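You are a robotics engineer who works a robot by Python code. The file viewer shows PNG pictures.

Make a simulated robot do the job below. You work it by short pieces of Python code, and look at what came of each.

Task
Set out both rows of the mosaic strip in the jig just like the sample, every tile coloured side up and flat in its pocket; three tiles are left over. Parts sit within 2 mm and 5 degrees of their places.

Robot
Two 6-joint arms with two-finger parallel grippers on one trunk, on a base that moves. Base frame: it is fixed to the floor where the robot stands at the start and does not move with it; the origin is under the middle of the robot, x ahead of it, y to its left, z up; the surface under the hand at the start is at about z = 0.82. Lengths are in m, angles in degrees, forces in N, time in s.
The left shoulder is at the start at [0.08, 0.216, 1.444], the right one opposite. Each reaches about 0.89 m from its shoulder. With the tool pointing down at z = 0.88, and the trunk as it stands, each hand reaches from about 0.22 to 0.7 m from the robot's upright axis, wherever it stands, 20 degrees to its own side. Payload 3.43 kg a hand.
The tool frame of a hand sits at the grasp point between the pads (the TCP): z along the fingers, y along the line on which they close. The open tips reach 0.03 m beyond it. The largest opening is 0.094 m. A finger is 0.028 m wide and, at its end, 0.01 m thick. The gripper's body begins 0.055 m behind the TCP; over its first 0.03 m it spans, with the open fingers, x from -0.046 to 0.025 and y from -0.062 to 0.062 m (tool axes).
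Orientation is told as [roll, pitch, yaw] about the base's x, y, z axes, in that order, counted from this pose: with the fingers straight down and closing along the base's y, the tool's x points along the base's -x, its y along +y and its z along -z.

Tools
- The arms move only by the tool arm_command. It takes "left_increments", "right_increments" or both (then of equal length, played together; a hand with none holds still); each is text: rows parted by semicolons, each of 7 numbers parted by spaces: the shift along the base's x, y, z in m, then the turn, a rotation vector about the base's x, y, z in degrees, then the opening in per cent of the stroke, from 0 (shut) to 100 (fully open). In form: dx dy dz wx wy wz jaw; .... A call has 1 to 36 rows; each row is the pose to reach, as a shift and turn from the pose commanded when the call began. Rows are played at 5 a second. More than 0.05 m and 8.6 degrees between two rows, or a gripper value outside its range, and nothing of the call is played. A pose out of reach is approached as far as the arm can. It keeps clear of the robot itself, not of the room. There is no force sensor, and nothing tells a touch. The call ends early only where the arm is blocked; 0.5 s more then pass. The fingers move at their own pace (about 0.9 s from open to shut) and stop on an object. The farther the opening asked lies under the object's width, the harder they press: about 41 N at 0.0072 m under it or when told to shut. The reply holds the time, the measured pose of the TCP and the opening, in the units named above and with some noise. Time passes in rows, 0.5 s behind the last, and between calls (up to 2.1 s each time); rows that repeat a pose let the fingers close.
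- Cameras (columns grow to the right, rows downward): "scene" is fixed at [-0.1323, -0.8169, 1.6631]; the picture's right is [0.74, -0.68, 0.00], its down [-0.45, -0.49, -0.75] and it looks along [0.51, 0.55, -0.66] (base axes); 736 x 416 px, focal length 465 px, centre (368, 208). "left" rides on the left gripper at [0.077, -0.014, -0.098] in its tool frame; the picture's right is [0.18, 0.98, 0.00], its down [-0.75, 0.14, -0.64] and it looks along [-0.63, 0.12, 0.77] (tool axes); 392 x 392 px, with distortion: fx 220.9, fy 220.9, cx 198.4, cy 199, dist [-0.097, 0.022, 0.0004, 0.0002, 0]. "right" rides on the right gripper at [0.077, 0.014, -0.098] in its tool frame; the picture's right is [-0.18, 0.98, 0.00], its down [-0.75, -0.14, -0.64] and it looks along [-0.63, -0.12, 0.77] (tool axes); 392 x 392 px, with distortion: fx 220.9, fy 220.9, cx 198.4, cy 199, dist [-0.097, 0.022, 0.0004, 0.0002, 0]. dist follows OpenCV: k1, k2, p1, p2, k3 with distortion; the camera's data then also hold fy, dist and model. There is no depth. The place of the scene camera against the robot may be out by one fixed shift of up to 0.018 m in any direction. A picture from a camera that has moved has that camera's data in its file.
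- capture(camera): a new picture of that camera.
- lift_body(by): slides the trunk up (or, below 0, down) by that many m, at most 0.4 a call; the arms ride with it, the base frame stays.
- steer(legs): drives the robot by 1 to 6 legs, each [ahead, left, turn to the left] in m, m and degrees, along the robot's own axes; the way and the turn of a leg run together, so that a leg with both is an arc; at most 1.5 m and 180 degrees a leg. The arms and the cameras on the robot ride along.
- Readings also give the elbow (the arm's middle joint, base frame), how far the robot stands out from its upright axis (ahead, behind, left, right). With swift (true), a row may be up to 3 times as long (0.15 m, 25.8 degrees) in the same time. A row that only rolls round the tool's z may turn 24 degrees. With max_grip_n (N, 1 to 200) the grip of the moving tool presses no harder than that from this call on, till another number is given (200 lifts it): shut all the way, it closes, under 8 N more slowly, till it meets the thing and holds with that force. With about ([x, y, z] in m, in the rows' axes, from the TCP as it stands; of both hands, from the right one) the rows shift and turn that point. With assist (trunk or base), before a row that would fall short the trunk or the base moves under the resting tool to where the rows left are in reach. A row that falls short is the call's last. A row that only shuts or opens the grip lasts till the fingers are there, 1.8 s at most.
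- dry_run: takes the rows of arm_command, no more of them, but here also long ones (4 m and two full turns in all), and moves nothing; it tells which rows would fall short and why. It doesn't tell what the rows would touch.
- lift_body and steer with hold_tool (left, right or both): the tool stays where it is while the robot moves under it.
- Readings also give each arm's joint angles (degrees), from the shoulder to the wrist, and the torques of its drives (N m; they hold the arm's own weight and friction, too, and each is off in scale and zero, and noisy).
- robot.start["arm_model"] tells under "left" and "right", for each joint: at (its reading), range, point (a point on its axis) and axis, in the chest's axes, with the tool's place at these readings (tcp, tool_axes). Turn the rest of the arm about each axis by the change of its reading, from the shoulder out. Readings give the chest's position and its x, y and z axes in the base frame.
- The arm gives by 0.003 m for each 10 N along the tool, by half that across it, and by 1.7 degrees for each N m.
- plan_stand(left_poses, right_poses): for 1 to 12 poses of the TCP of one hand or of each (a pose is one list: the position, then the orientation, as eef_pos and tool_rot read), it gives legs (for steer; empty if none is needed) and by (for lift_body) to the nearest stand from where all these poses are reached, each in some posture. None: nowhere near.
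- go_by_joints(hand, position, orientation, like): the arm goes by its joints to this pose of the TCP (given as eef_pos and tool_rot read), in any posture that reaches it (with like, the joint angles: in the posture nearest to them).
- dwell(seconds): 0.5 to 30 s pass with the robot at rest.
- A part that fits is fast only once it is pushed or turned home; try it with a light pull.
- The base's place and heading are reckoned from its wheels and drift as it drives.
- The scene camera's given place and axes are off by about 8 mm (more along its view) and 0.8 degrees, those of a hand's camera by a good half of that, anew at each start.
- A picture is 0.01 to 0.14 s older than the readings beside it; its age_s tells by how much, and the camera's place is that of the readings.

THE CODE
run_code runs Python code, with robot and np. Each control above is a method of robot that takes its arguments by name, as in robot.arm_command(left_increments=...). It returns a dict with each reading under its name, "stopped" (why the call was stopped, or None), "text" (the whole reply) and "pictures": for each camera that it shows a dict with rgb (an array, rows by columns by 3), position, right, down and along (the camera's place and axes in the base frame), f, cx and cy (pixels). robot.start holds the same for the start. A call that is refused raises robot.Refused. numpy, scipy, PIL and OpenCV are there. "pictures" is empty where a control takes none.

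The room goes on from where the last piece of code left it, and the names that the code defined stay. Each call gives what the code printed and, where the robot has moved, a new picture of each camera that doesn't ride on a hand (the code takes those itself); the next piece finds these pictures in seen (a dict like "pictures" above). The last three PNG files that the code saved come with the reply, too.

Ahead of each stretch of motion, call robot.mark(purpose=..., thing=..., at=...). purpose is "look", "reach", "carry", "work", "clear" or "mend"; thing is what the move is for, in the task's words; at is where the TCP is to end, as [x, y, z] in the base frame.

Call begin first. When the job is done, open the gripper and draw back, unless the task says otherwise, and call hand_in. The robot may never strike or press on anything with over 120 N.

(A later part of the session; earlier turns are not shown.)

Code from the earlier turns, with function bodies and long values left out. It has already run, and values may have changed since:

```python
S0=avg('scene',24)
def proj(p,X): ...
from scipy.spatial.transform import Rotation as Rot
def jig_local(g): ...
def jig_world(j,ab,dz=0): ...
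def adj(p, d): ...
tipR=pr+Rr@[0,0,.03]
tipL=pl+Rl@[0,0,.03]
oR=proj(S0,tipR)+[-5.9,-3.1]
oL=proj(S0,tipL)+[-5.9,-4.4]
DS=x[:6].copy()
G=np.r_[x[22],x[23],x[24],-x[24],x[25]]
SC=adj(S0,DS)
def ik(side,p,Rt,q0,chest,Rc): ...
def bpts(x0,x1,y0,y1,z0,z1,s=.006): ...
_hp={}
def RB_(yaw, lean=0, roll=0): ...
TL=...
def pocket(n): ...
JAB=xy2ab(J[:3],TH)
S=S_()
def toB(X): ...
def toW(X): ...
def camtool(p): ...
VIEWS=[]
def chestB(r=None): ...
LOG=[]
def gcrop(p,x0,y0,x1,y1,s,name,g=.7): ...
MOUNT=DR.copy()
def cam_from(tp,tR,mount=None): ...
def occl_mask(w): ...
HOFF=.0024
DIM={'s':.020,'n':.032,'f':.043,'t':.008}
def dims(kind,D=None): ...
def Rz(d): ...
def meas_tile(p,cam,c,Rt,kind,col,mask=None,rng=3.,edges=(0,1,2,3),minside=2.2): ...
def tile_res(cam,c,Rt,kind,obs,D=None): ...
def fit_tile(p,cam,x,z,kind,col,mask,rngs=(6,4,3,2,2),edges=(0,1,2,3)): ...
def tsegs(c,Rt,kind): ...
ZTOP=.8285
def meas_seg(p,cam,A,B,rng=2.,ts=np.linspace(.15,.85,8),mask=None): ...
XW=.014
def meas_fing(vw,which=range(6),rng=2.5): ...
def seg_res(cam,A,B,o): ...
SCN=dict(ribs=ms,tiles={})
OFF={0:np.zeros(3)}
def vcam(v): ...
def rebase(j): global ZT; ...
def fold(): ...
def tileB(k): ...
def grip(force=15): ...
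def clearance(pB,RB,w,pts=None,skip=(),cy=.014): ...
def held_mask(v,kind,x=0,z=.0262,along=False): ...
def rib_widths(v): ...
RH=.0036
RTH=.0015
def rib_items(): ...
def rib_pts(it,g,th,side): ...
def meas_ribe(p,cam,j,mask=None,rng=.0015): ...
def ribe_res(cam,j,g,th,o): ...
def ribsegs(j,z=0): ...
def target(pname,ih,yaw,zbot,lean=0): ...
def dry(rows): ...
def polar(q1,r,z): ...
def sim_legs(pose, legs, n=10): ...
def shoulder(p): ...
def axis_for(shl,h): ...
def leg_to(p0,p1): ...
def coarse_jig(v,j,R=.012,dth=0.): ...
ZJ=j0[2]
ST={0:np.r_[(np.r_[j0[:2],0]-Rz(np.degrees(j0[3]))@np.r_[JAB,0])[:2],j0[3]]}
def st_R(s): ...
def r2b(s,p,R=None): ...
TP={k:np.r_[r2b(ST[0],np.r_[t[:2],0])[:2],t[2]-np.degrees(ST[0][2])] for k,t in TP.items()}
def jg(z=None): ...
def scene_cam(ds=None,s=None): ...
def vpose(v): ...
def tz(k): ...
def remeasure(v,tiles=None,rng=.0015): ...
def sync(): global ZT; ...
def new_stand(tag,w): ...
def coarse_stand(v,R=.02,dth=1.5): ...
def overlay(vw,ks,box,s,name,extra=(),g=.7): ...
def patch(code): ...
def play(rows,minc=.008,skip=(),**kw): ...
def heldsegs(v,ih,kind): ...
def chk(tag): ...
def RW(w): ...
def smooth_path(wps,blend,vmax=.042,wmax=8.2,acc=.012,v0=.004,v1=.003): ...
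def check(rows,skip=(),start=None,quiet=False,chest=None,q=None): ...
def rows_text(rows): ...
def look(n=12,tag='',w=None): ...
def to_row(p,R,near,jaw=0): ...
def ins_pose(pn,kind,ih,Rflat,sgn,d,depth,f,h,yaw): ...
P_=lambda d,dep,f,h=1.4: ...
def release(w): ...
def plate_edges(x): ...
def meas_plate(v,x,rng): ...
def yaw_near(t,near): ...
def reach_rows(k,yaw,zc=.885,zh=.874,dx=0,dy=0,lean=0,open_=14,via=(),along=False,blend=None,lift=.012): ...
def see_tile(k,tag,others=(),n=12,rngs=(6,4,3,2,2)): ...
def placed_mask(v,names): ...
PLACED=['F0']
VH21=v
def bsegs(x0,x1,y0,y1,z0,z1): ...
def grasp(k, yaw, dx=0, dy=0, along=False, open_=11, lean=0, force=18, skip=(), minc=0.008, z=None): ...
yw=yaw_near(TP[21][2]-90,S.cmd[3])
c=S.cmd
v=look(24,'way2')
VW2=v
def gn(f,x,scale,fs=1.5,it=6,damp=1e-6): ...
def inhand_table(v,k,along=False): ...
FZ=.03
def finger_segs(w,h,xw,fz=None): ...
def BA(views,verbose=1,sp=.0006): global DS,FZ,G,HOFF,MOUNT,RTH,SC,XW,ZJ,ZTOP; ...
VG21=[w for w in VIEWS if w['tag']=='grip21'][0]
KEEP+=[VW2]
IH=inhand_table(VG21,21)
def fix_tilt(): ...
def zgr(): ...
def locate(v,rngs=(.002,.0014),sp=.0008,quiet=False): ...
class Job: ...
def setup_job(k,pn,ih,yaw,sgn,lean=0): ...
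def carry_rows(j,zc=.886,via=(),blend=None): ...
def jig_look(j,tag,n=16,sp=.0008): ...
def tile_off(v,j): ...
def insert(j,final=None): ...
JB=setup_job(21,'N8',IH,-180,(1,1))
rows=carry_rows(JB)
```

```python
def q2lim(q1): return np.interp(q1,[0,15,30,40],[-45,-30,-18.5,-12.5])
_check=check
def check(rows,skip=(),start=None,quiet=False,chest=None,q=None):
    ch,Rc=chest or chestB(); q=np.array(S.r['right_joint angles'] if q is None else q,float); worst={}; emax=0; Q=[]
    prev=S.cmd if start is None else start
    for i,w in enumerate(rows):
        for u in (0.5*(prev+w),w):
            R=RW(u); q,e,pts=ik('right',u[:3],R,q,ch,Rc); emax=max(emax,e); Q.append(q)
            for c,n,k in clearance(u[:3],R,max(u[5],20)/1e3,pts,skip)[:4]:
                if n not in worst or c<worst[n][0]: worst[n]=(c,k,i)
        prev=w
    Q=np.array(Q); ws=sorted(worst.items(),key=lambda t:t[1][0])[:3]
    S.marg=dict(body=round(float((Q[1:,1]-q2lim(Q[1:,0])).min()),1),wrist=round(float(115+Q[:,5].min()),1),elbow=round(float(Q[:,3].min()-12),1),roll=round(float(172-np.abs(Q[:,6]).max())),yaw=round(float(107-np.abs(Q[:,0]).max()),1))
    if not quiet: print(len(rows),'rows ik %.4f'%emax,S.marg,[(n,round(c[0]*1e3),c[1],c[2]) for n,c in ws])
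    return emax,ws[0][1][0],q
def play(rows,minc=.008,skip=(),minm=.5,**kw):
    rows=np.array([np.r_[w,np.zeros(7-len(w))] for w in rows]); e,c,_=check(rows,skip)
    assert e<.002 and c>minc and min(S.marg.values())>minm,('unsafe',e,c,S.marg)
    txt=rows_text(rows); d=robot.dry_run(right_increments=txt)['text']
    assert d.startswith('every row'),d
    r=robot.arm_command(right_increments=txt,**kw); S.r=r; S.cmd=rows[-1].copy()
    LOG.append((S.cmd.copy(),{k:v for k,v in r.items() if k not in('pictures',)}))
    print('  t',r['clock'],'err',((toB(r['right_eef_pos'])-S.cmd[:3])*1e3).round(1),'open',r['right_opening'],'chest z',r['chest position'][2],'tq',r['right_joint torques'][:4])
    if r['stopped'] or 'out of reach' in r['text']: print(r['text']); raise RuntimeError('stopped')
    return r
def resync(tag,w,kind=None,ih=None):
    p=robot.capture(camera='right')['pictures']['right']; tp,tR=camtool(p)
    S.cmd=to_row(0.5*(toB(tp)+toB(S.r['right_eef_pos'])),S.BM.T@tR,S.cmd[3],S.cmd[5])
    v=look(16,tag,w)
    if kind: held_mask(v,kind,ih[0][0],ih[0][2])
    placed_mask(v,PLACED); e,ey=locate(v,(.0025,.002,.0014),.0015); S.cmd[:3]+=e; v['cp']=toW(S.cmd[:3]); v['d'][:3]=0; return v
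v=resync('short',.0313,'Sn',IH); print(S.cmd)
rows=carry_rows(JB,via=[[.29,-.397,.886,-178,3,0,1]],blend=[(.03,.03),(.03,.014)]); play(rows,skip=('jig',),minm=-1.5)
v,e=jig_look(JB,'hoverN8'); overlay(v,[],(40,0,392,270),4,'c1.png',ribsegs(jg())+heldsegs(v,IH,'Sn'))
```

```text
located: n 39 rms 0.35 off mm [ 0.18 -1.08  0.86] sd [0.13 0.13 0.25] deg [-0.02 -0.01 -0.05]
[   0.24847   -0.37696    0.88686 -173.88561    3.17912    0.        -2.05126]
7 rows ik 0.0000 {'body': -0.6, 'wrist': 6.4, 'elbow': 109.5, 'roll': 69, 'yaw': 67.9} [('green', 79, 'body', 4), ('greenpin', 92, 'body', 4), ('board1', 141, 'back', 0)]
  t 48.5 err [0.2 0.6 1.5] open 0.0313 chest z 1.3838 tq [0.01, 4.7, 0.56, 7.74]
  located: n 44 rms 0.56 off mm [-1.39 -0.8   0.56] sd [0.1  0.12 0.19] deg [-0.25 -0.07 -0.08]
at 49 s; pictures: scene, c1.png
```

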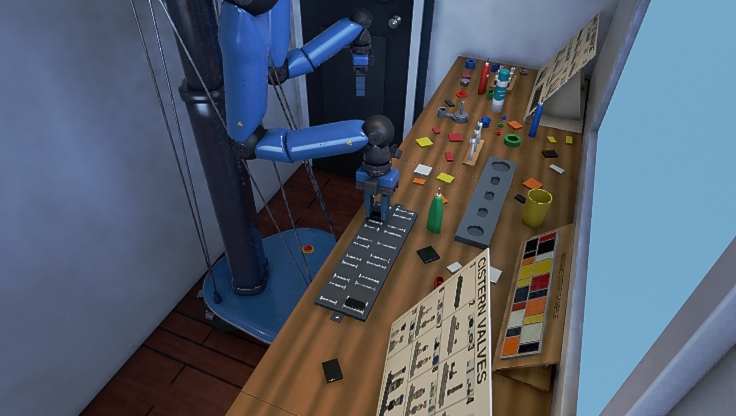

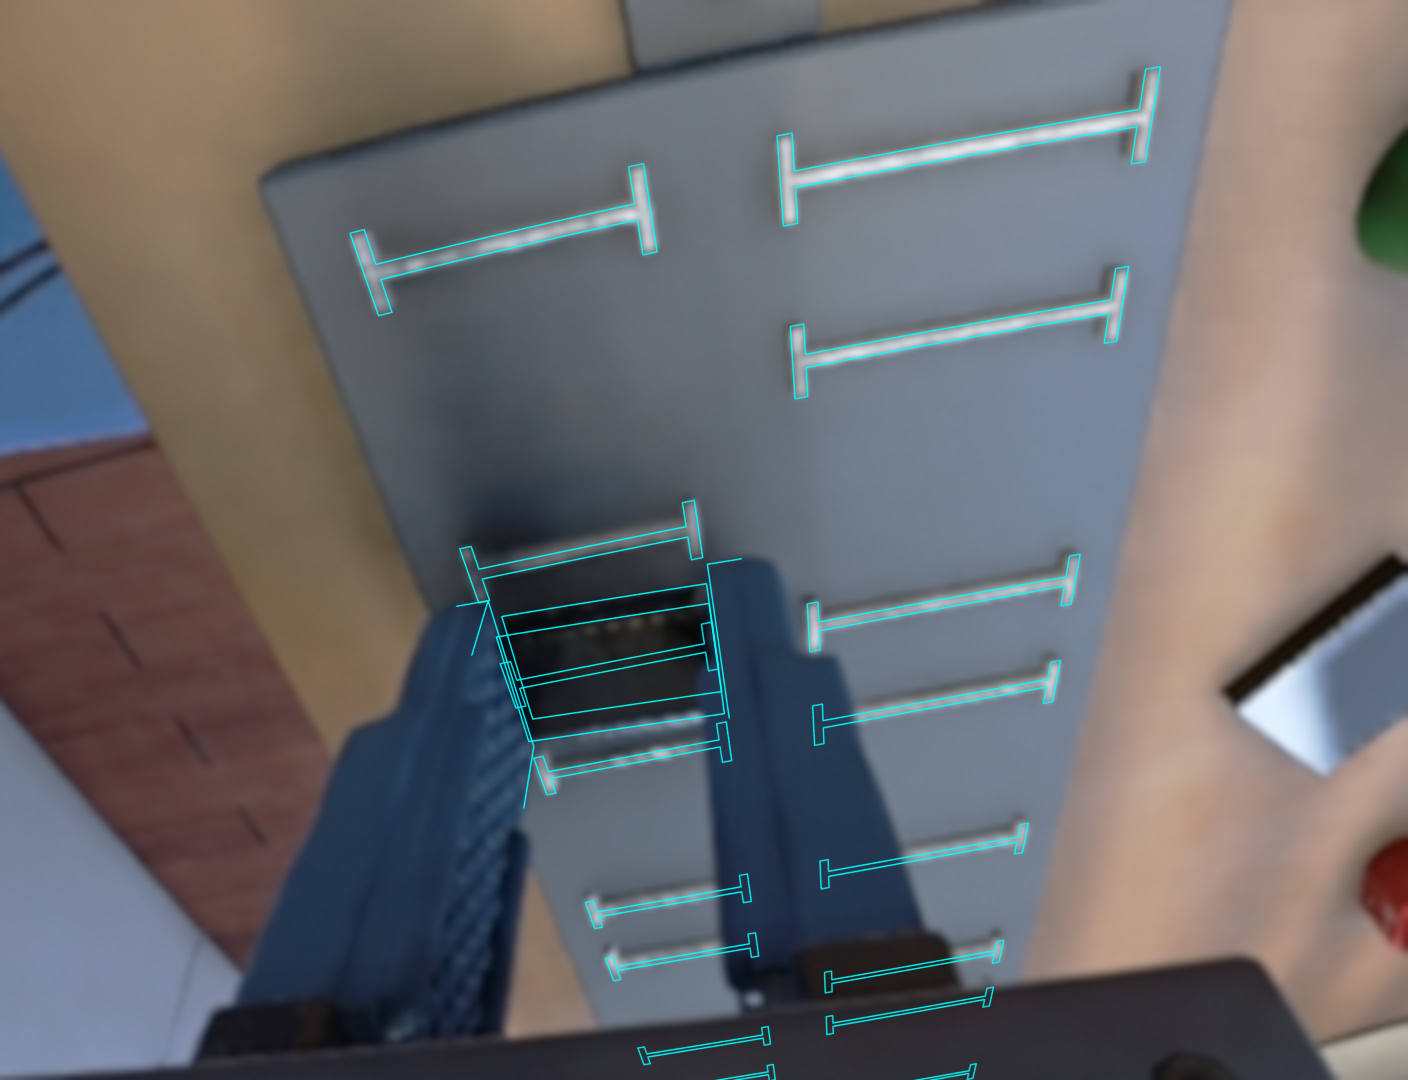

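```python
def learn(v,e,gain):
    S.cmd[:3]+=gain*e; v['cp']=v['cp']+S.BM@(gain*e); v['d'][:3]-=S.BM@(gain*e)
learn(v,e,.55)
v,o=insert(JB); print(S.r['right_joint torques'])
overlay(v,[],(120,110,290,230),8,'c1.png',ribsegs(jg())+heldsegs(v,IH,'Sn'),g=.55)
```

```text
9 rows ik 0.0000 {'body': 15.2, 'wrist': 10.0, 'elbow': 107.5, 'roll': 69, 'yaw': 91.9} [('green', 78, 'body', 8), ('greenpin', 91, 'body', 8)]
  t 50.5 err [0.5 0.8 0.1] open 0.0313 chest z 1.3835 tq [-0.3, 4.72, 0.88, 6.64]
  located: n 36 rms 0.36 off mm [-0.42 -0.21  0.51] sd [0.09 0.11 0.2 ] deg [-0.   -0.08 -0.05]
  tile rel pocket (a,b, underside vs rib top) mm [-0.38 -0.21 -1.93] aimed depth 2.4
[-0.3, 4.72, 0.88, 6.64, -0.12, 0.38, -0.11]
at 50 s; pictures: scene, c1.png
```

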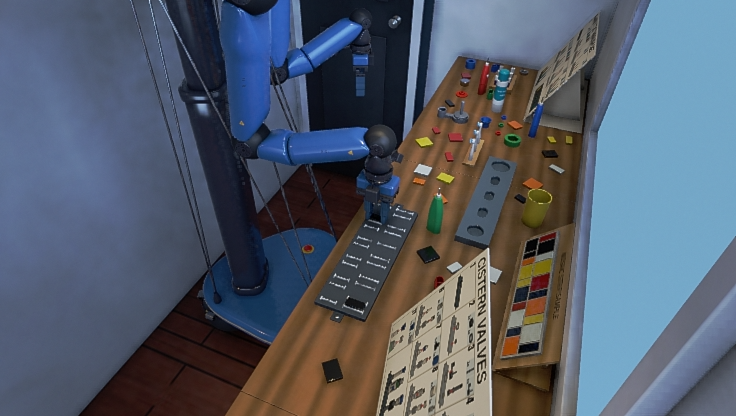

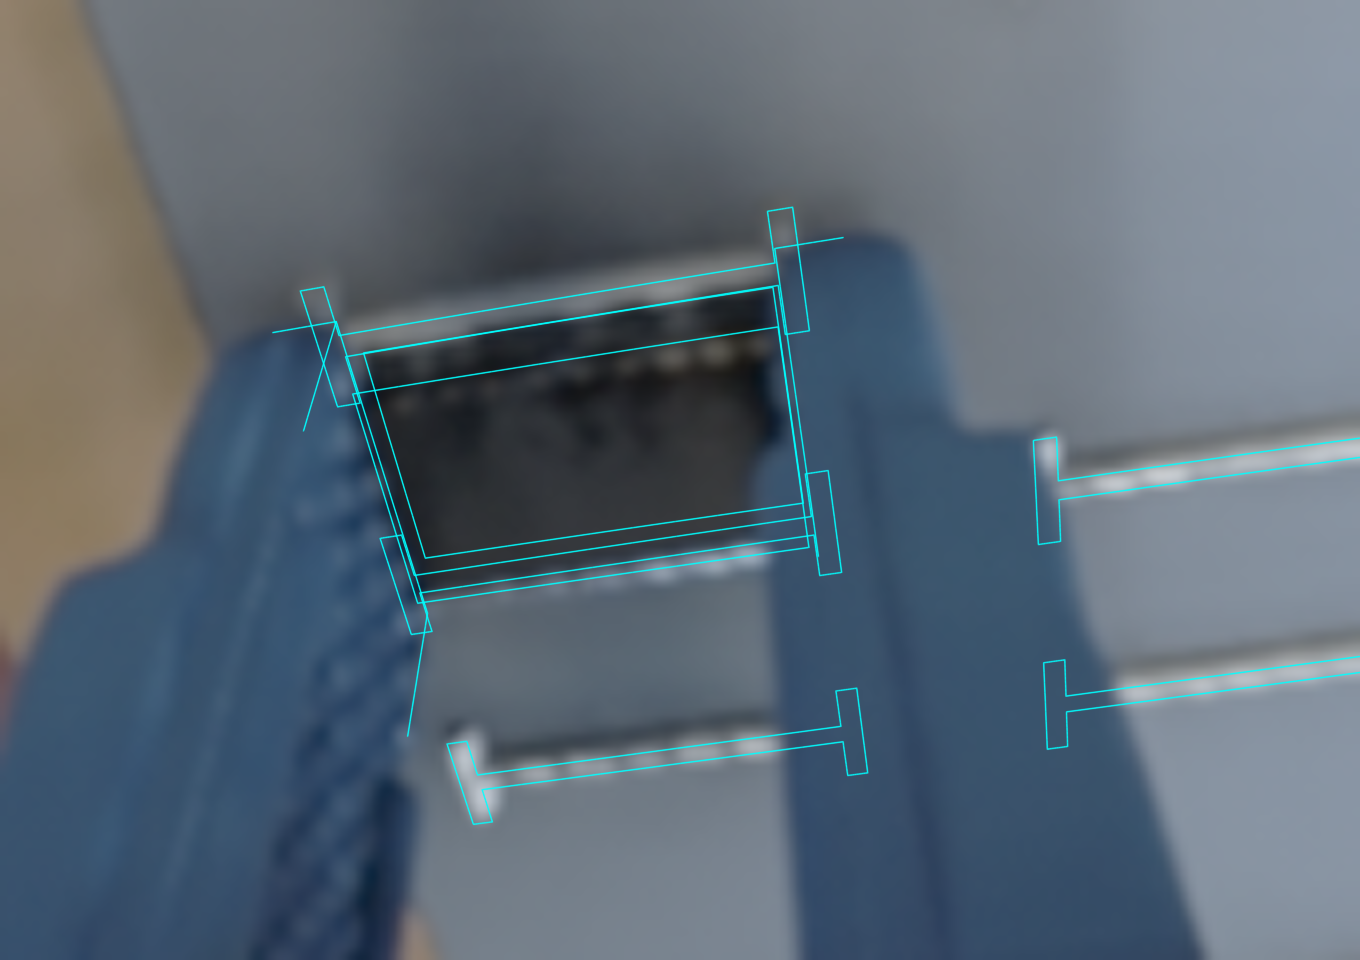

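```python
def seat_check(v,pn,edges=(0,1,2,3)):
    cam=vcam(v); col,kind=TL[pn][:2]; x=np.r_[JAB+pocket(pn),90]; z=tz(pn); out=[]
    obs=meas_tile(v,cam,np.r_[x[:2],z],Rz(90),kind,col,occl_mask(v['w']),2.9,edges); obs=obs[obs[:,1]==0]
    r=tile_res(cam,np.r_[x[:2],z],Rz(90),kind,obs)
    print('  seat: edge residual px (model outside +)',{['-a','-b','+a','+b'][e]:(round(float(np.median(r[obs[:,0]==e])),2),int((obs[:,0]==e).sum())) for e in range(4) if (obs[:,0]==e).any()})
def finish(j,box=(110,100,290,240),s=6,name='c1.png',extra=9):
    robot.mark(purpose='clear',thing='%s tile in its pocket'%TL[j.k][0],at=list(toW(S.cmd[:3])))
    release(S.held+extra); TL[j.pn]=TL[j.k]; TP[j.pn]=np.r_[JAB+pocket(j.pn),90]; PLACED.append(j.pn)
    v=look(16,'rel'+j.pn); placed_mask(v,PLACED); locate(v,sp=[.0012,.0012,.002]); seat_check(v,j.pn)
    overlay(v,[j.pn],box,s,name,g=.55); return v
v=finish(JB); gcrop(v,110,100,290,240,6,'c2.png',.55)
```

```text
release t 51.5 None 0.0399
  located: n 40 rms 0.47 off mm [-0.33 -0.57 -0.12] sd [0.08 0.1  0.2 ] deg [-0.08  0.17 -0.21]
  seat: edge residual px (model outside +) {'-a': (0.09, 9)}
at 52 s; pictures: scene, c1.png, c2.png
```

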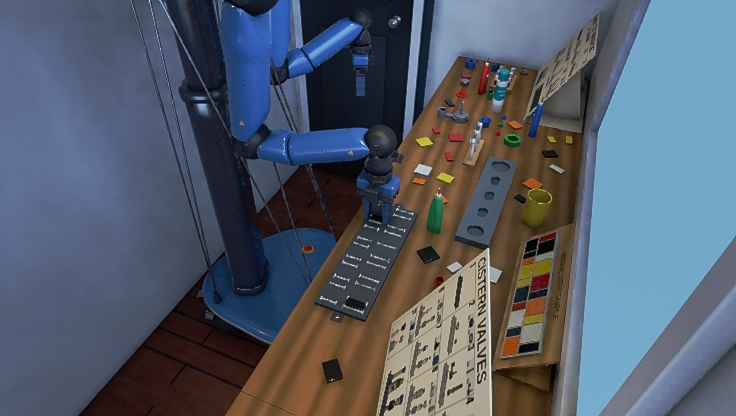

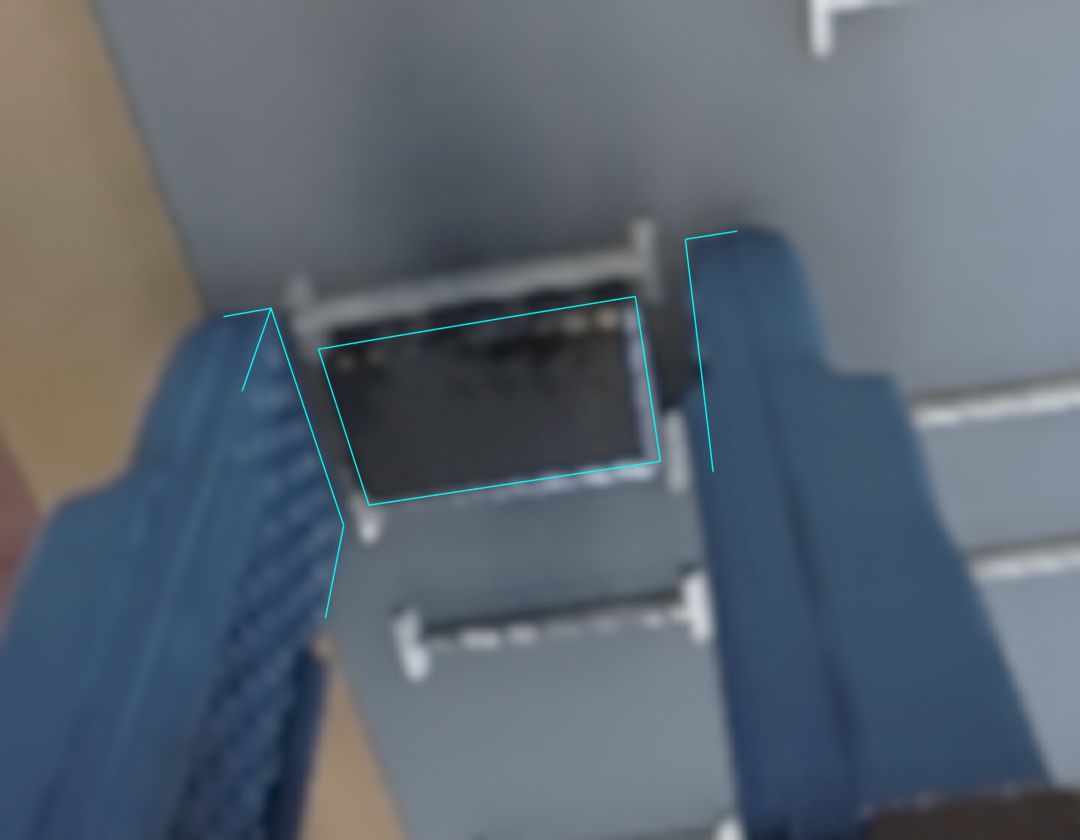

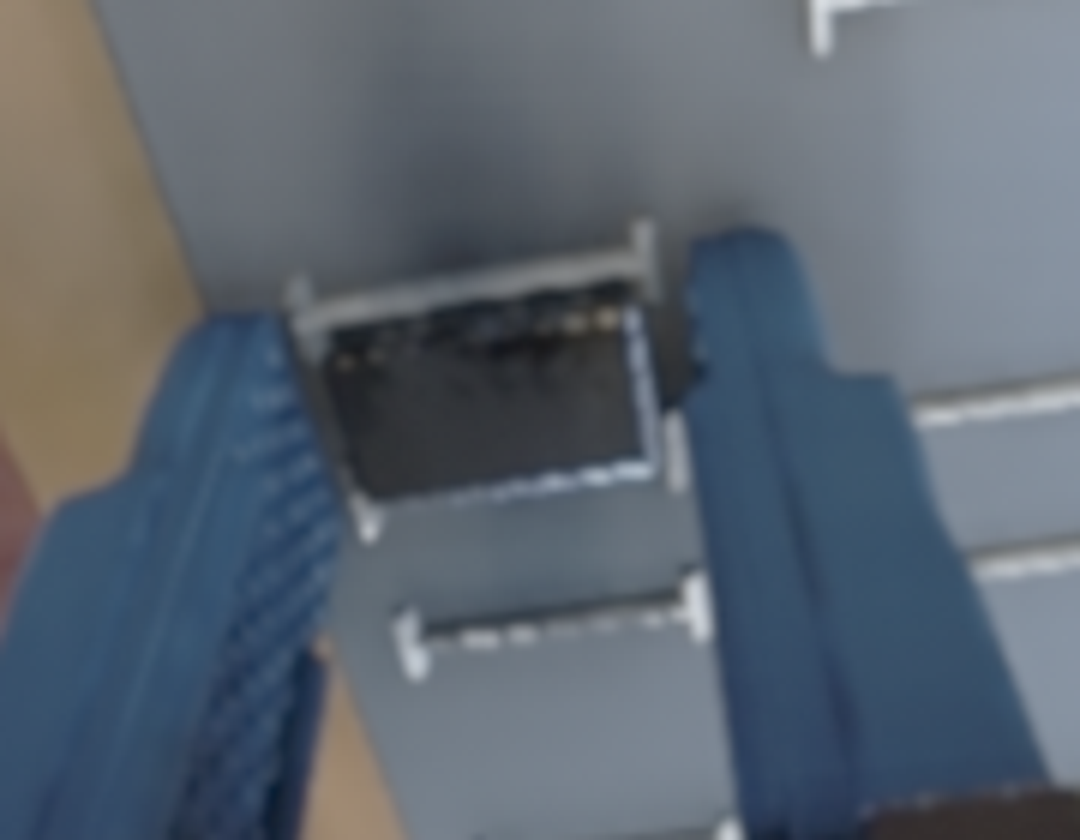

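```python
def shoulderB(): ch,Rc=chestB(); return ch+Rc@[.0796,-.2156,0]
def route(make,p0,p1,z,y0,y1,skip=('jig',),minc=.012):
    # make(via) -> rows; bow the way outward until the arm keeps clear of the body
    sh=shoulderB()[:2]; d=p1-p0; t=np.clip((sh-p0)@d/(d@d),.25,.75); m=p0+t*d; u=(m-sh)/np.linalg.norm(m-sh)
    for bow in(0,.02,.035,.05,.07):
        rows=make([] if bow==0 else [np.r_[m+bow*u,z,y0+t*(y1-y0)]]); e,c,_=check(rows,skip,quiet=True)
        if e<.002 and c>minc and S.marg['body']>2 and min(S.marg.values())>1: return rows
    print('no route',e,c,S.marg); check(rows,skip); raise RuntimeError
def reach_rows(k,yaw,zc=.886,zh=.875,dx=0,dy=0,lean=0,open_=14,via=(),along=False,lift=.014,direct=False):
    L,Wd=dims(TL[k][1]); w=(Wd if along else L)*1e3+open_; c=S.cmd
    p=np.r_[TP[k][:2],zh-.03]-RB_(yaw)@[dx,dy,0]-RB_(yaw,lean)@[0,0,.03]
    z0=via[0][2] if len(via) else zc
    wps=[c,np.r_[c[:2],min(z0,c[2]+.03) if z0>c[2]+lift else c[2]+lift,c[3:]]]+[np.r_[x[:4],x[4] if len(x)>4 else 0,w,0] for x in via]
    if not direct:
        d=p[:2]-wps[-1][:2]; u=d/np.linalg.norm(d); wps.append(np.r_[p[:2]-u*.02,zc,yaw,lean,w,0])
    wps.append(np.r_[p,yaw,lean,w,0])
    return smooth_path(wps,[(wps[1][2]-c[2]-.007,.03)]+[.08]*len(via)+[(.04,.02)]*(not direct))
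def pick(k,yaw,dx=0,**kw):
    robot.mark(purpose='reach',thing=NAME(k),at=list(toW(np.r_[TP[k][:2],zgr()])))
    yaw=yaw_near(TP[k][2]+90+(180 if np.cos(np.radians(TP[k][2]+90-yaw))<0 else 0),yaw)
    rows=route(lambda via:reach_rows(k,yaw,dx=dx,via=via),S.cmd[:2],TP[k][:2],.886,S.cmd[3],yaw); play(rows,skip=('jig',))
    v=see_tile(k,'hover%d'%k); assert len(v['tiles'][k])>=18
    return v
def take(k,dx=0,**kw):
    y=S.cmd[3]; y=y+(TP[k][2]+90-y+45)%90-45
    v,ih=grasp(k,y,dx=dx,**kw); L=dims(TL[k][1])[1 if kw.get('along') else 0]*1e3
    assert abs(S.held-L+.65)<1.0 and abs(ih[2][0])<1.5 and ih[2][2]<.7,'grip check'
    return v,ih
def NAME(k): return {'Sn':'small','Sf':'long','Bn':'wide','Bf':'square'}[TL[k][1]]+' '+TL[k][0]+' tile'
def carry(j,gain=.3,rows=None):
    robot.mark(purpose='carry',thing='%s to %s row pocket %d'%(NAME(j.k),'near' if j.pn[0]=='N' else 'far',int(j.pn[1])+1),at=list(toW(j.pose(0,3.5,0)[:3])))
    c=S.cmd; tg=j.pose(-1,-7,1)
    if rows is None:
        up=np.r_[c[:2],.886,c[3]+np.clip(tg[3]-c[3],-3,3)]
        rows=route(lambda via:carry_rows(j,via=[up]+via,blend=[(.02,.04)]+[.08]*len(via)+[(.04,.014)]),c[:2],tg[:2],.886,c[3],tg[3])
    play(rows,skip=('jig',))
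    v,e=jig_look(j,'hover'+j.pn); assert len(v['ribe'])>=10 and np.abs(e).max()<.003; learn(v,e,gain); j.corr=-.2*e*(1-gain); return v
def settle(j):
    v,o=insert(j); assert o[2]<-1.2,'not in'; return v
v=pick(22,-139); overlay(v,[22],(100,80,300,230),5,'c1.png')
v,IH=take(22); overlay(v,[],(110,80,280,240),5,'c2.png',heldsegs(v,IH,'Bn'))
```

```text
14 rows ik 0.0000 {'body': 3.7, 'wrist': 5.3, 'elbow': 61.0, 'roll': 73, 'yaw': 34.3} [('board1', 62, 'finger', 13), ('green', 78, 'body', 0), ('greenpin', 91, 'body', 0)]
  t 55.3 err [ 2.   0.7 -1.6] open 0.0475 chest z 1.3828 tq [-0.35, 16.77, 0.17, 8.08]
  tile 22 ('black', 'Bn') moved mm [2.3 0.2] deg -0.5 n 36 rms 0.81
3 rows ik 0.0000 {'body': 37.4, 'wrist': 17.2, 'elbow': 57.6, 'roll': 172, 'yaw': 34.3} [('board1', 58, 'finger', 2)]
  t 56.6 err [ 0.5  0.  -0.9] open 0.0431 chest z 1.3828 tq [0.13, 18.01, 0.51, 7.81]
  grip t 57.9 stop None open 0.0313 err [ 0.3 -0.4 -0.5]
  in hand [ 0.19  0.   27.  ] (0.02, 18, 0.2, [0.12, 0.18])
at 58 s; pictures: scene, c1.png, c2.png
```

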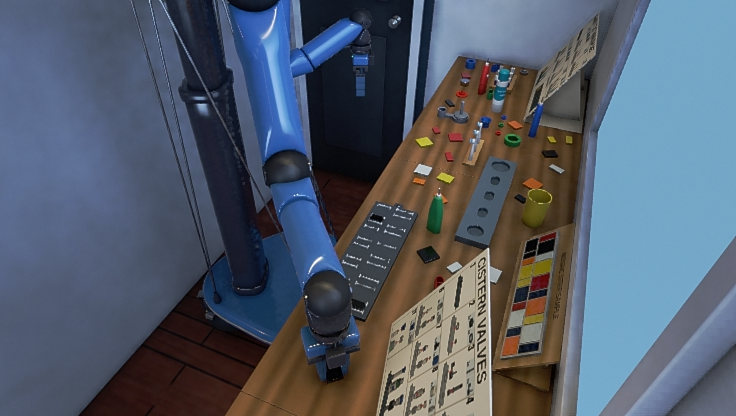

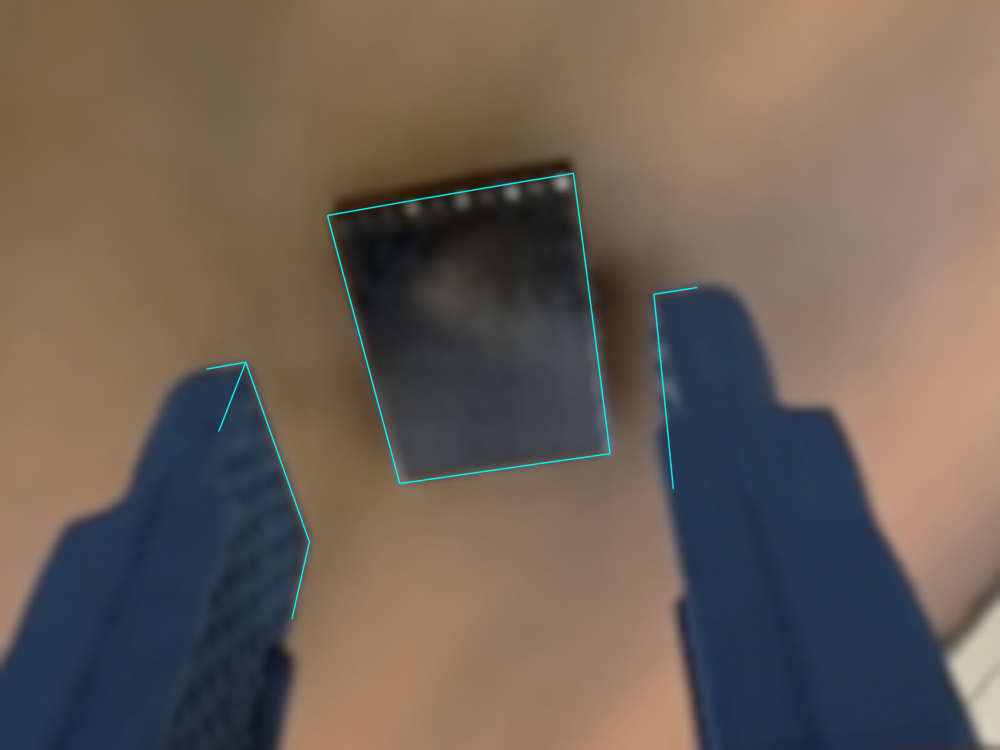

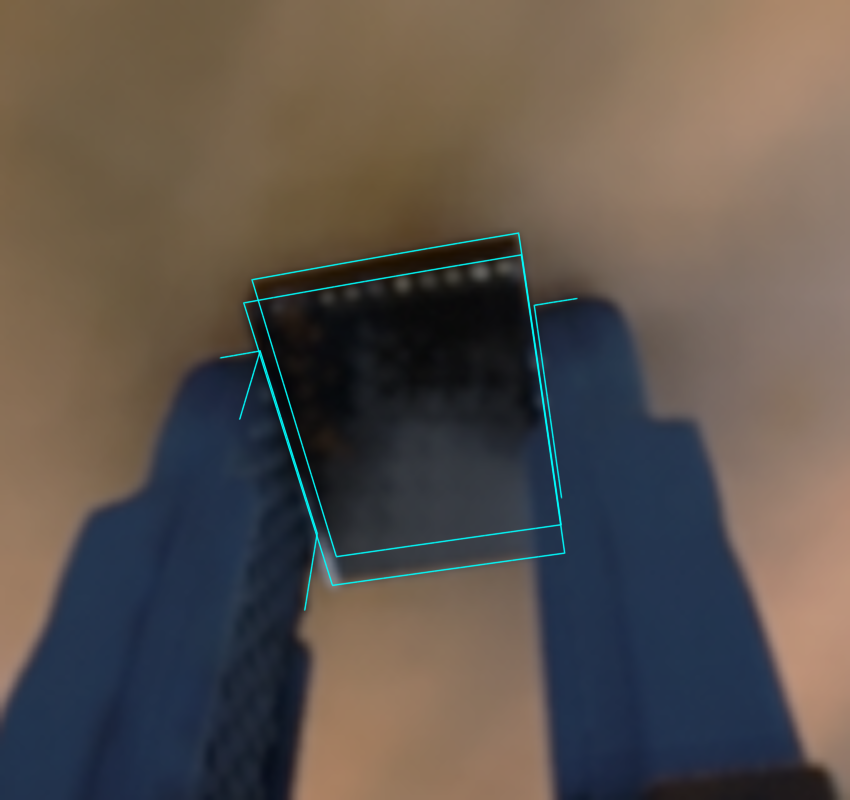

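```python
assert S.cmd[5]==0 and VIEWS[-1]['tag']=='grip22' and abs(S.held-31.2)<1
JB=setup_job(22,'N9',IH,-180,(-1,1))
v=carry(JB,.35); overlay(v,[],(40,0,392,270),3,'c2.png',ribsegs(jg())+heldsegs(v,IH,'Bn'))
v=settle(JB); v=finish(JB,(100,70,290,240),6)
```

```text
15 rows ik 0.0000 {'body': 2.5, 'wrist': 5.6, 'elbow': 58.5, 'roll': 67, 'yaw': 34.4} [('board1', 64, 'finger', 0), ('green', 78, 'body', 12), ('greenpin', 91, 'body', 12)]
  t 61.3 err [ 0.7 -0.1  0.2] open 0.0313 chest z 1.3828 tq [0.33, 4.64, 0.35, 7.98]
  located: n 27 rms 0.42 off mm [-0.42 -0.84 -0.28] sd [0.16 0.16 0.27] deg [-0.08  0.03  0.  ]
9 rows ik 0.0001 {'body': 19.1, 'wrist': 9.6, 'elbow': 106.9, 'roll': 66, 'yaw': 97.7} [('green', 77, 'body', 8), ('greenpin', 90, 'body', 8)]
  t 63.2 err [0.4 0.3 1.9] open 0.0313 chest z 1.3829 tq [0.04, 5.2, 0.55, 6.75]
  located: n 25 rms 0.27 off mm [-0.95 -0.21  1.48] sd [0.16 0.16 0.26] deg [-0.2   0.2  -0.27]
  tile rel pocket (a,b, underside vs rib top) mm [-0.99 -0.19 -2.11] aimed depth 3.6
  release t 64.0 None 0.0404
  located: n 28 rms 0.51 off mm [-1.04 -0.28  0.26] sd [0.16 0.13 0.25] deg [-0.16  0.2  -0.3 ]
  seat: edge residual px (model outside +) {'-a': (0.14, 9), '+b': (0.29, 1)}
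at 64 s; pictures: scene, c2.png, c1.png
```

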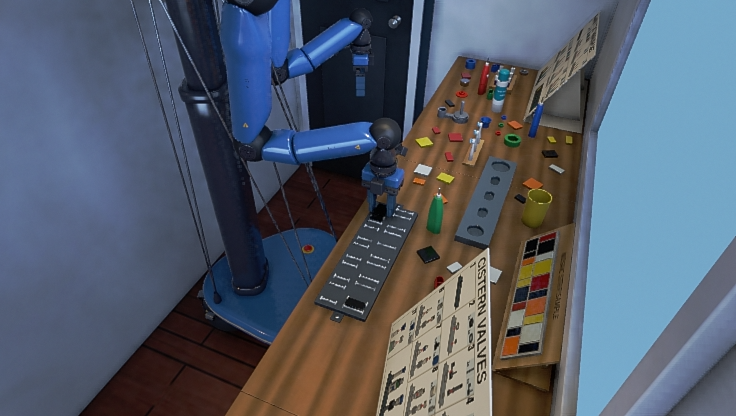

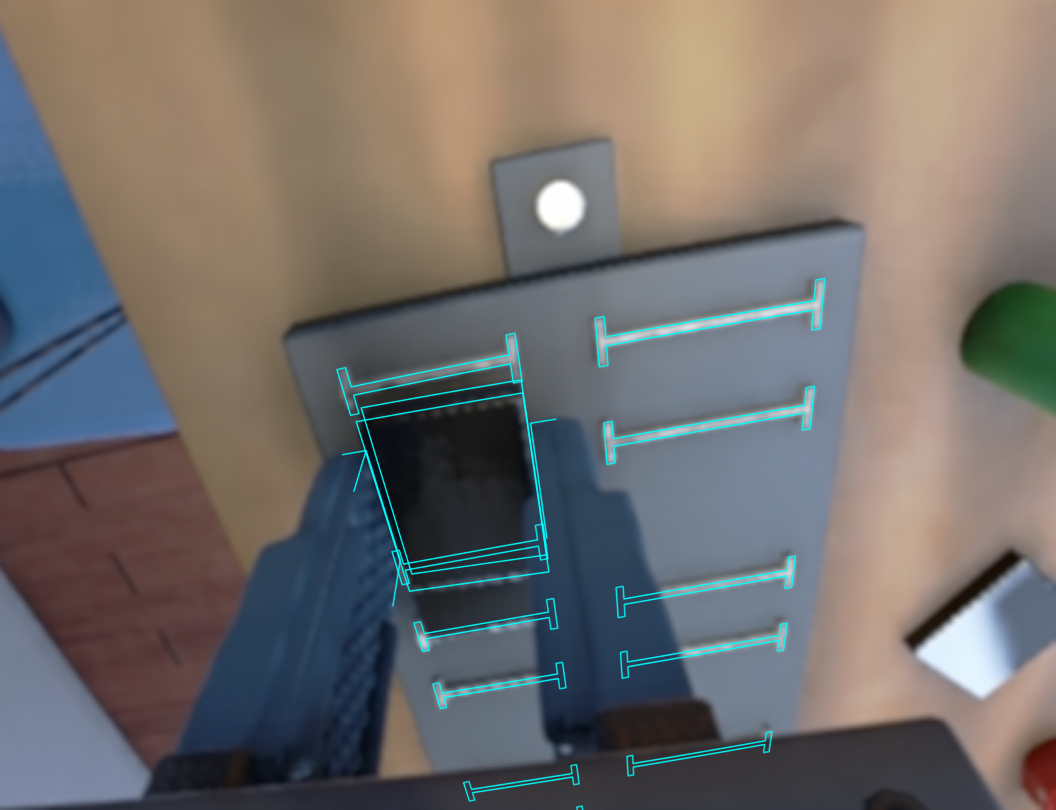

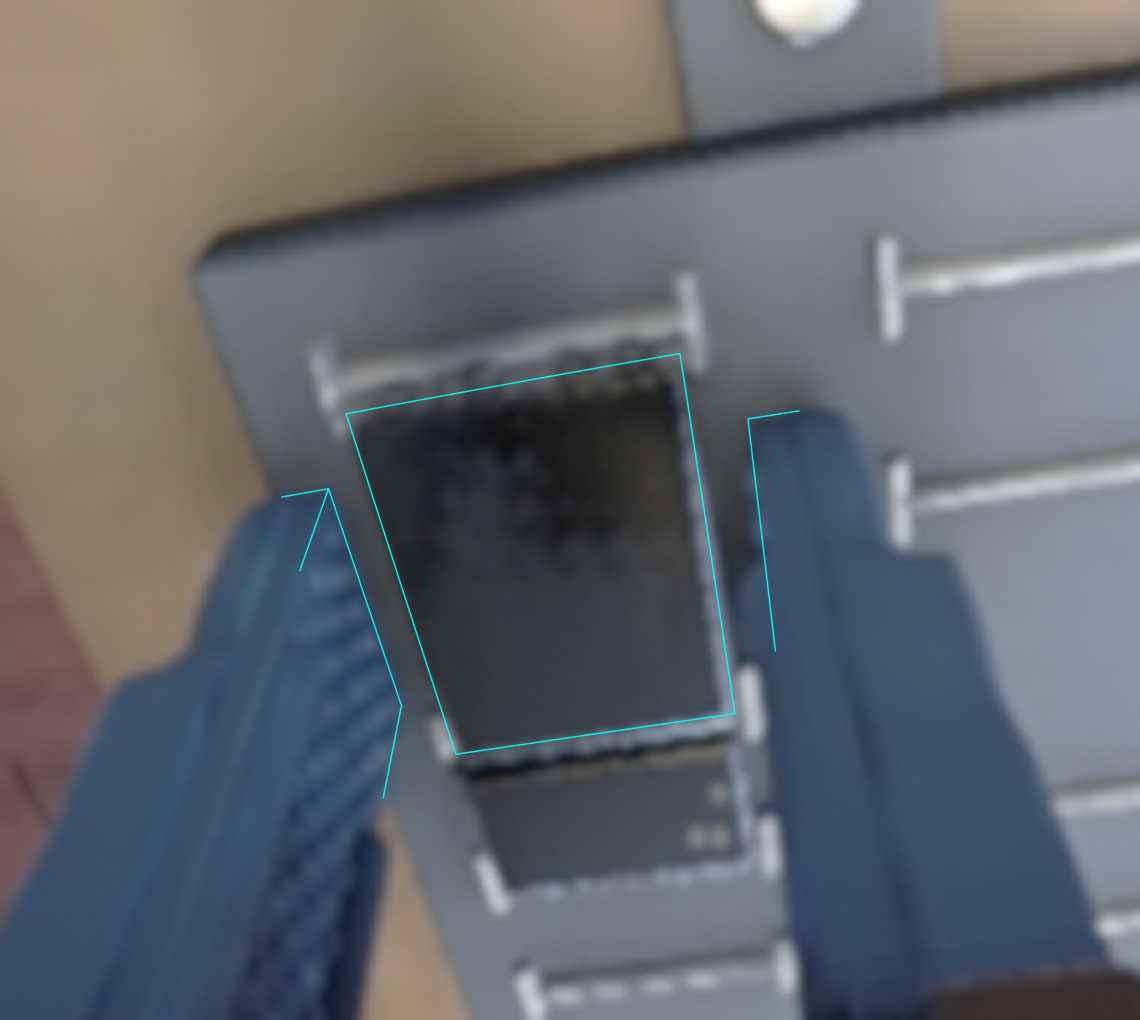

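```python
def hand_parts(w,cy=0.014):
    H={}
    H['finger']=(np.concatenate([bpts(-.014,.014,*sorted([s*w/2,s*(w/2+.0115)]),.008,.03,.004) for s in(-1,1)]+[bpts(-.015,.015,*sorted([s*w/2,s*(w/2+.019)]),-.055,.010) for s in(-1,1)]),0)
    H['body']=(bpts(-.025,.025,-.050,.050,-.102,-.055,.005),0)
    H['back']=(bpts(-.047,-.025,-.018,.018,-.102,-.06,.005),0)
    H['cam']=(np.concatenate([bpts(.062,.098,cy-.016,cy+.016,-.125,-.088,.005),bpts(.03,.07,cy-.012,cy+.012,-.135,-.11)]),0)
    H['wrist']=(np.array([[0,0,z] for z in np.linspace(-.125,-.205,9)]),.042)
    return H
_hp.clear()
def trial(k,yaw,pn,pyaw,sgn,dx=0):
    c0=S.cmd.copy(); r0=S.r; h0=S.held
    try:
        yaw=yaw_near(TP[k][2]+90+90*np.round((yaw-TP[k][2]-90)/90),yaw); print('yaw',round(yaw))
        rows=reach_rows(k,yaw,dx=dx); _,_,q=check(rows,('jig',)); S.cmd=rows[-1].copy(); S.cmd[2]=zgr(); S.r={**r0,'right_joint angles':q}
        check([S.cmd],('jig',)); S.cmd[5]=0; S.held=dims(TL[k][1])[0]*1e3
        j=setup_job(k,pn,(np.array([dx,0,.027]),None),pyaw,sgn); check(carry_rows(j),('jig',))
    finally: S.cmd=c0; S.r=r0; S.held=h0
for y,py in((-133,-180),(-223,-180),(-43,0)): trial(20,y,'F8',py,(-1,1))
```

```text
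yaw -133
10 rows ik 0.0000 {'body': 23.5, 'wrist': 5.3, 'elbow': 83.4, 'roll': 66, 'yaw': 81.0} [('green', 5, 'body', 6), ('greenpin', 16, 'body', 6), ('block', 40, 'finger', 9)]
1 rows ik 0.0000 {'body': 31.0, 'wrist': 13.6, 'elbow': 80.0, 'roll': 131, 'yaw': 81.0} [('green', 14, 'cam', 0), ('greenpin', 27, 'cam', 0), ('block', 35, 'finger', 0)]
10 rows ik 0.0001 {'body': 22.4, 'wrist': 6.8, 'elbow': 80.7, 'roll': 73, 'yaw': 81.0} [('green', 7, 'body', 5), ('greenpin', 17, 'body', 5), ('block', 42, 'finger', 0)]
yaw -223
9 rows ik 0.0001 {'body': 23.6, 'wrist': 5.3, 'elbow': 83.4, 'roll': 41, 'yaw': 81.0} [('greenpin', 13, 'cam', 4), ('green', 24, 'body', 7)]
1 rows ik 0.0000 {'body': 31.0, 'wrist': 13.6, 'elbow': 80.0, 'roll': 41, 'yaw': 81.0} [('green', 26, 'body', 0), ('greenpin', 39, 'body', 0)]
9 rows ik 0.0000 {'body': 22.4, 'wrist': 7.7, 'elbow': 80.7, 'roll': 42, 'yaw': 81.0} [('green', 13, 'body', 6), ('greenpin', 15, 'cam', 4)]
yaw -43
21 rows ik 0.0001 {'body': 23.5, 'wrist': 5.3, 'elbow': 83.4, 'roll': 66, 'yaw': 81.0} [('green', 12, 'body', 14), ('greenpin', 25, 'body', 14)]
1 rows ik 0.0000 {'body': 31.0, 'wrist': 13.6, 'elbow': 80.0, 'roll': 123, 'yaw': 81.0} [('green', 26, 'body', 0), ('greenpin', 39, 'body', 0)]
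9 rows ik 0.0000 {'body': 22.4, 'wrist': 7.7, 'elbow': 80.7, 'roll': 90, 'yaw': 81.0} [('green', 12, 'back', 4), ('greenpin', 20, 'back', 4)]
at 64 s; pictures: none, as the robot has not moved
```

```python
def pick(k,yaw,dx=0,via=None,minc=.012,**kw):
    robot.mark(purpose='reach',thing=NAME(k),at=list(toW(np.r_[TP[k][:2],zgr()])))
    step=90 if TL[k][1]=='Bf' else 180
    n=np.round((yaw-TP[k][2]-90)/step); TP[k][2]+=n*step; yaw=TP[k][2]+90
    if via is None: rows=route(lambda via:reach_rows(k,yaw,dx=dx,via=via,**kw),S.cmd[:2],TP[k][:2],.886,S.cmd[3],yaw,minc=minc)
    else: rows=reach_rows(k,yaw,dx=dx,via=via,**kw)
    play(rows,skip=('jig',),minc=minc)
    v=see_tile(k,'hover%d'%k); assert len(v['tiles'][k])>=18
    return v
SCN['tiles'].pop(20,None)
for w in VIEWS: w.get('tiles',{}).pop(20,None)
v=pick(20,-133,dx=.003,via=[[.30,-.44,.886,-150]]); overlay(v,[20],(0,0,392,270),3,'c1.png')
v,IH=take(20,dx=.003); overlay(v,[],(110,80,280,240),5,'c2.png',heldsegs(v,IH,'Bf'))
```

```text
10 rows ik 0.0000 {'body': 16.0, 'wrist': 5.3, 'elbow': 83.0, 'roll': 66, 'yaw': 79.4} [('greenpin', 27, 'cam', 9), ('green', 29, 'cam', 9), ('block', 40, 'finger', 9)]
  t 66.5 err [ 0.4 -0.4  0.8] open 0.0552 chest z 1.3828 tq [0.62, 11.81, 0.52, 7.27]
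  tile 20 ('black', 'Bf') moved mm [-0.2  0.2] deg 2.5 n 32 rms 1.10
3 rows ik 0.0000 {'body': 31.1, 'wrist': 10.4, 'elbow': 79.6, 'roll': 132, 'yaw': 80.7} [('green', 18, 'cam', 2), ('greenpin', 28, 'cam', 0), ('block', 37, 'finger', 2)]
  t 67.7 err [ 0.8 -0.  -1.5] open 0.0542 chest z 1.3828 tq [0.29, 12.23, 0.39, 7.81]
  grip t 68.9 stop None open 0.0412 err [ 1.  -0.1 -1.3]
  in hand [ 2.95  0.   27.  ] (0.67, 9, 0.06, [-0.0])
at 69 s; pictures: scene, c1.png, c2.png
```

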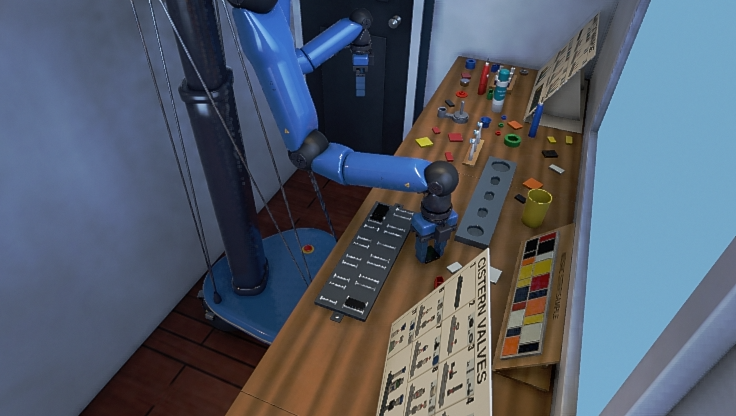

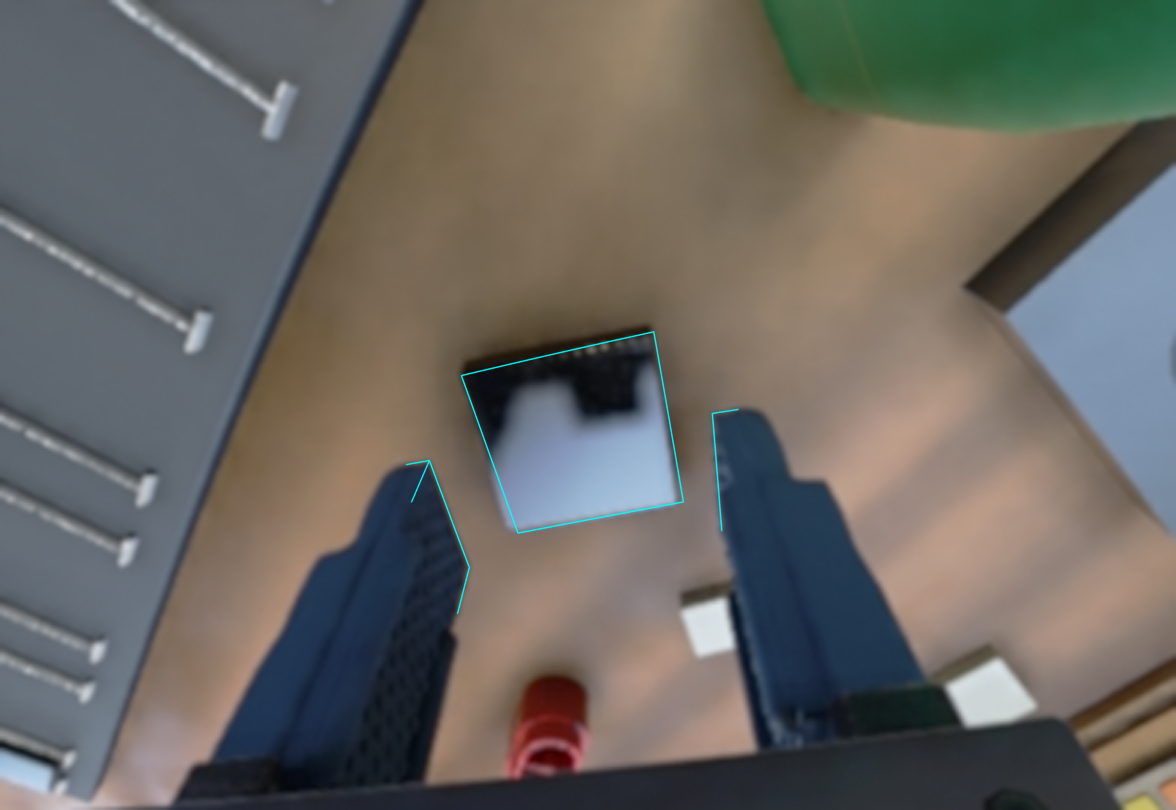

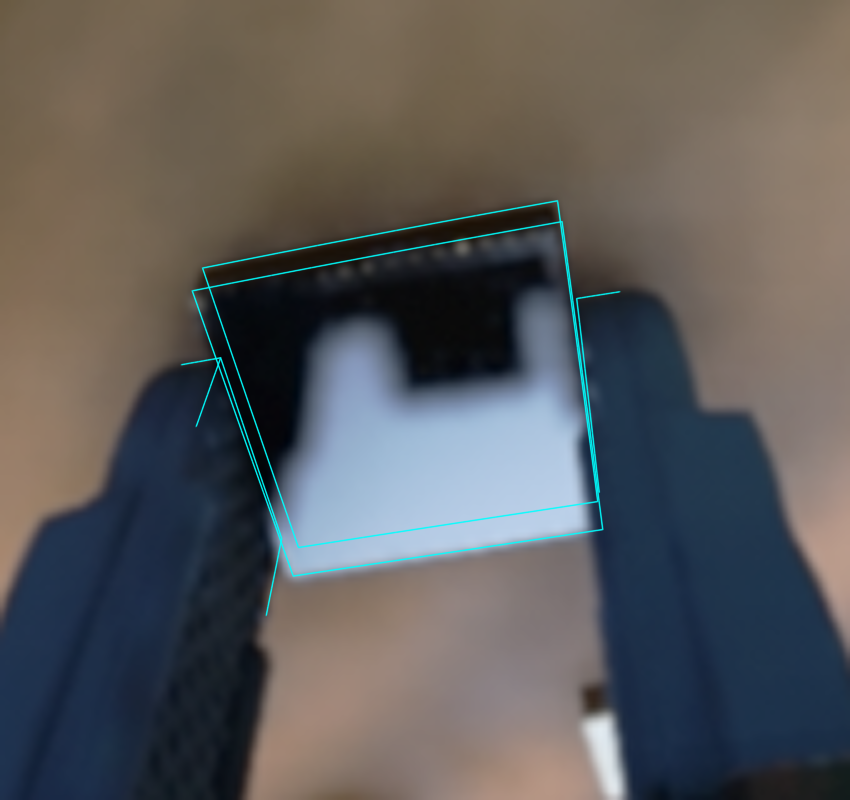

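```python
assert S.cmd[5]==0 and VIEWS[-1]['tag']=='grip20' and abs(S.held-41.3)<1
JB=setup_job(20,'F8',IH,-180,(-1,1)); c=S.cmd
rows=carry_rows(JB,via=[[c[0]-.004,c[1],.886,c[3]-2],[.31,-.44,.886,-172]],blend=[(.02,.04),.06,(.04,.014)])
v=carry(JB,.3,rows); overlay(v,[],(40,0,392,270),3,'c2.png',ribsegs(jg())+heldsegs(v,IH,'Bf'))
v=settle(JB); v=finish(JB,(100,70,290,240),6,extra=8)
```

```text
10 rows ik 0.0001 {'body': 17.0, 'wrist': 5.5, 'elbow': 80.3, 'roll': 74, 'yaw': 79.9} [('green', 19, 'cam', 0), ('greenpin', 30, 'cam', 0), ('block', 44, 'finger', 0)]
  t 71.3 err [ 0.3 -0.2  0.9] open 0.0412 chest z 1.3828 tq [0.17, 7.42, 0.13, 7.55]
  located: n 20 rms 0.55 off mm [-1.66 -0.3   0.19] sd [0.15 0.13 0.29] deg [ 0.01  0.21 -0.05]
9 rows ik 0.0000 {'body': 21.0, 'wrist': 9.0, 'elbow': 99.3, 'roll': 73, 'yaw': 90.2} [('green', 21, 'body', 8), ('greenpin', 34, 'body', 8)]
  t 73.3 err [0.  1.2 1.7] open 0.0412 chest z 1.3829 tq [0.39, 7.59, 0.34, 7.47]
  located: n 19 rms 0.41 off mm [-1.36 -0.12  0.7 ] sd [0.14 0.12 0.27] deg [-0.03  0.18 -0.46]
  tile rel pocket (a,b, underside vs rib top) mm [-1.21 -0.12 -2.96] aimed depth 3.6
  release t 74.1 None 0.0494
  located: n 23 rms 0.73 off mm [-1.29 -0.42 -0.09] sd [0.14 0.1  0.26] deg [0.02 0.18 0.01]
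  seat: edge residual px (model outside +) {'-a': (0.29, 9), '-b': (2.28, 9), '+b': (-0.62, 1)}
at 74 s; pictures: scene, c2.png, c1.png
```

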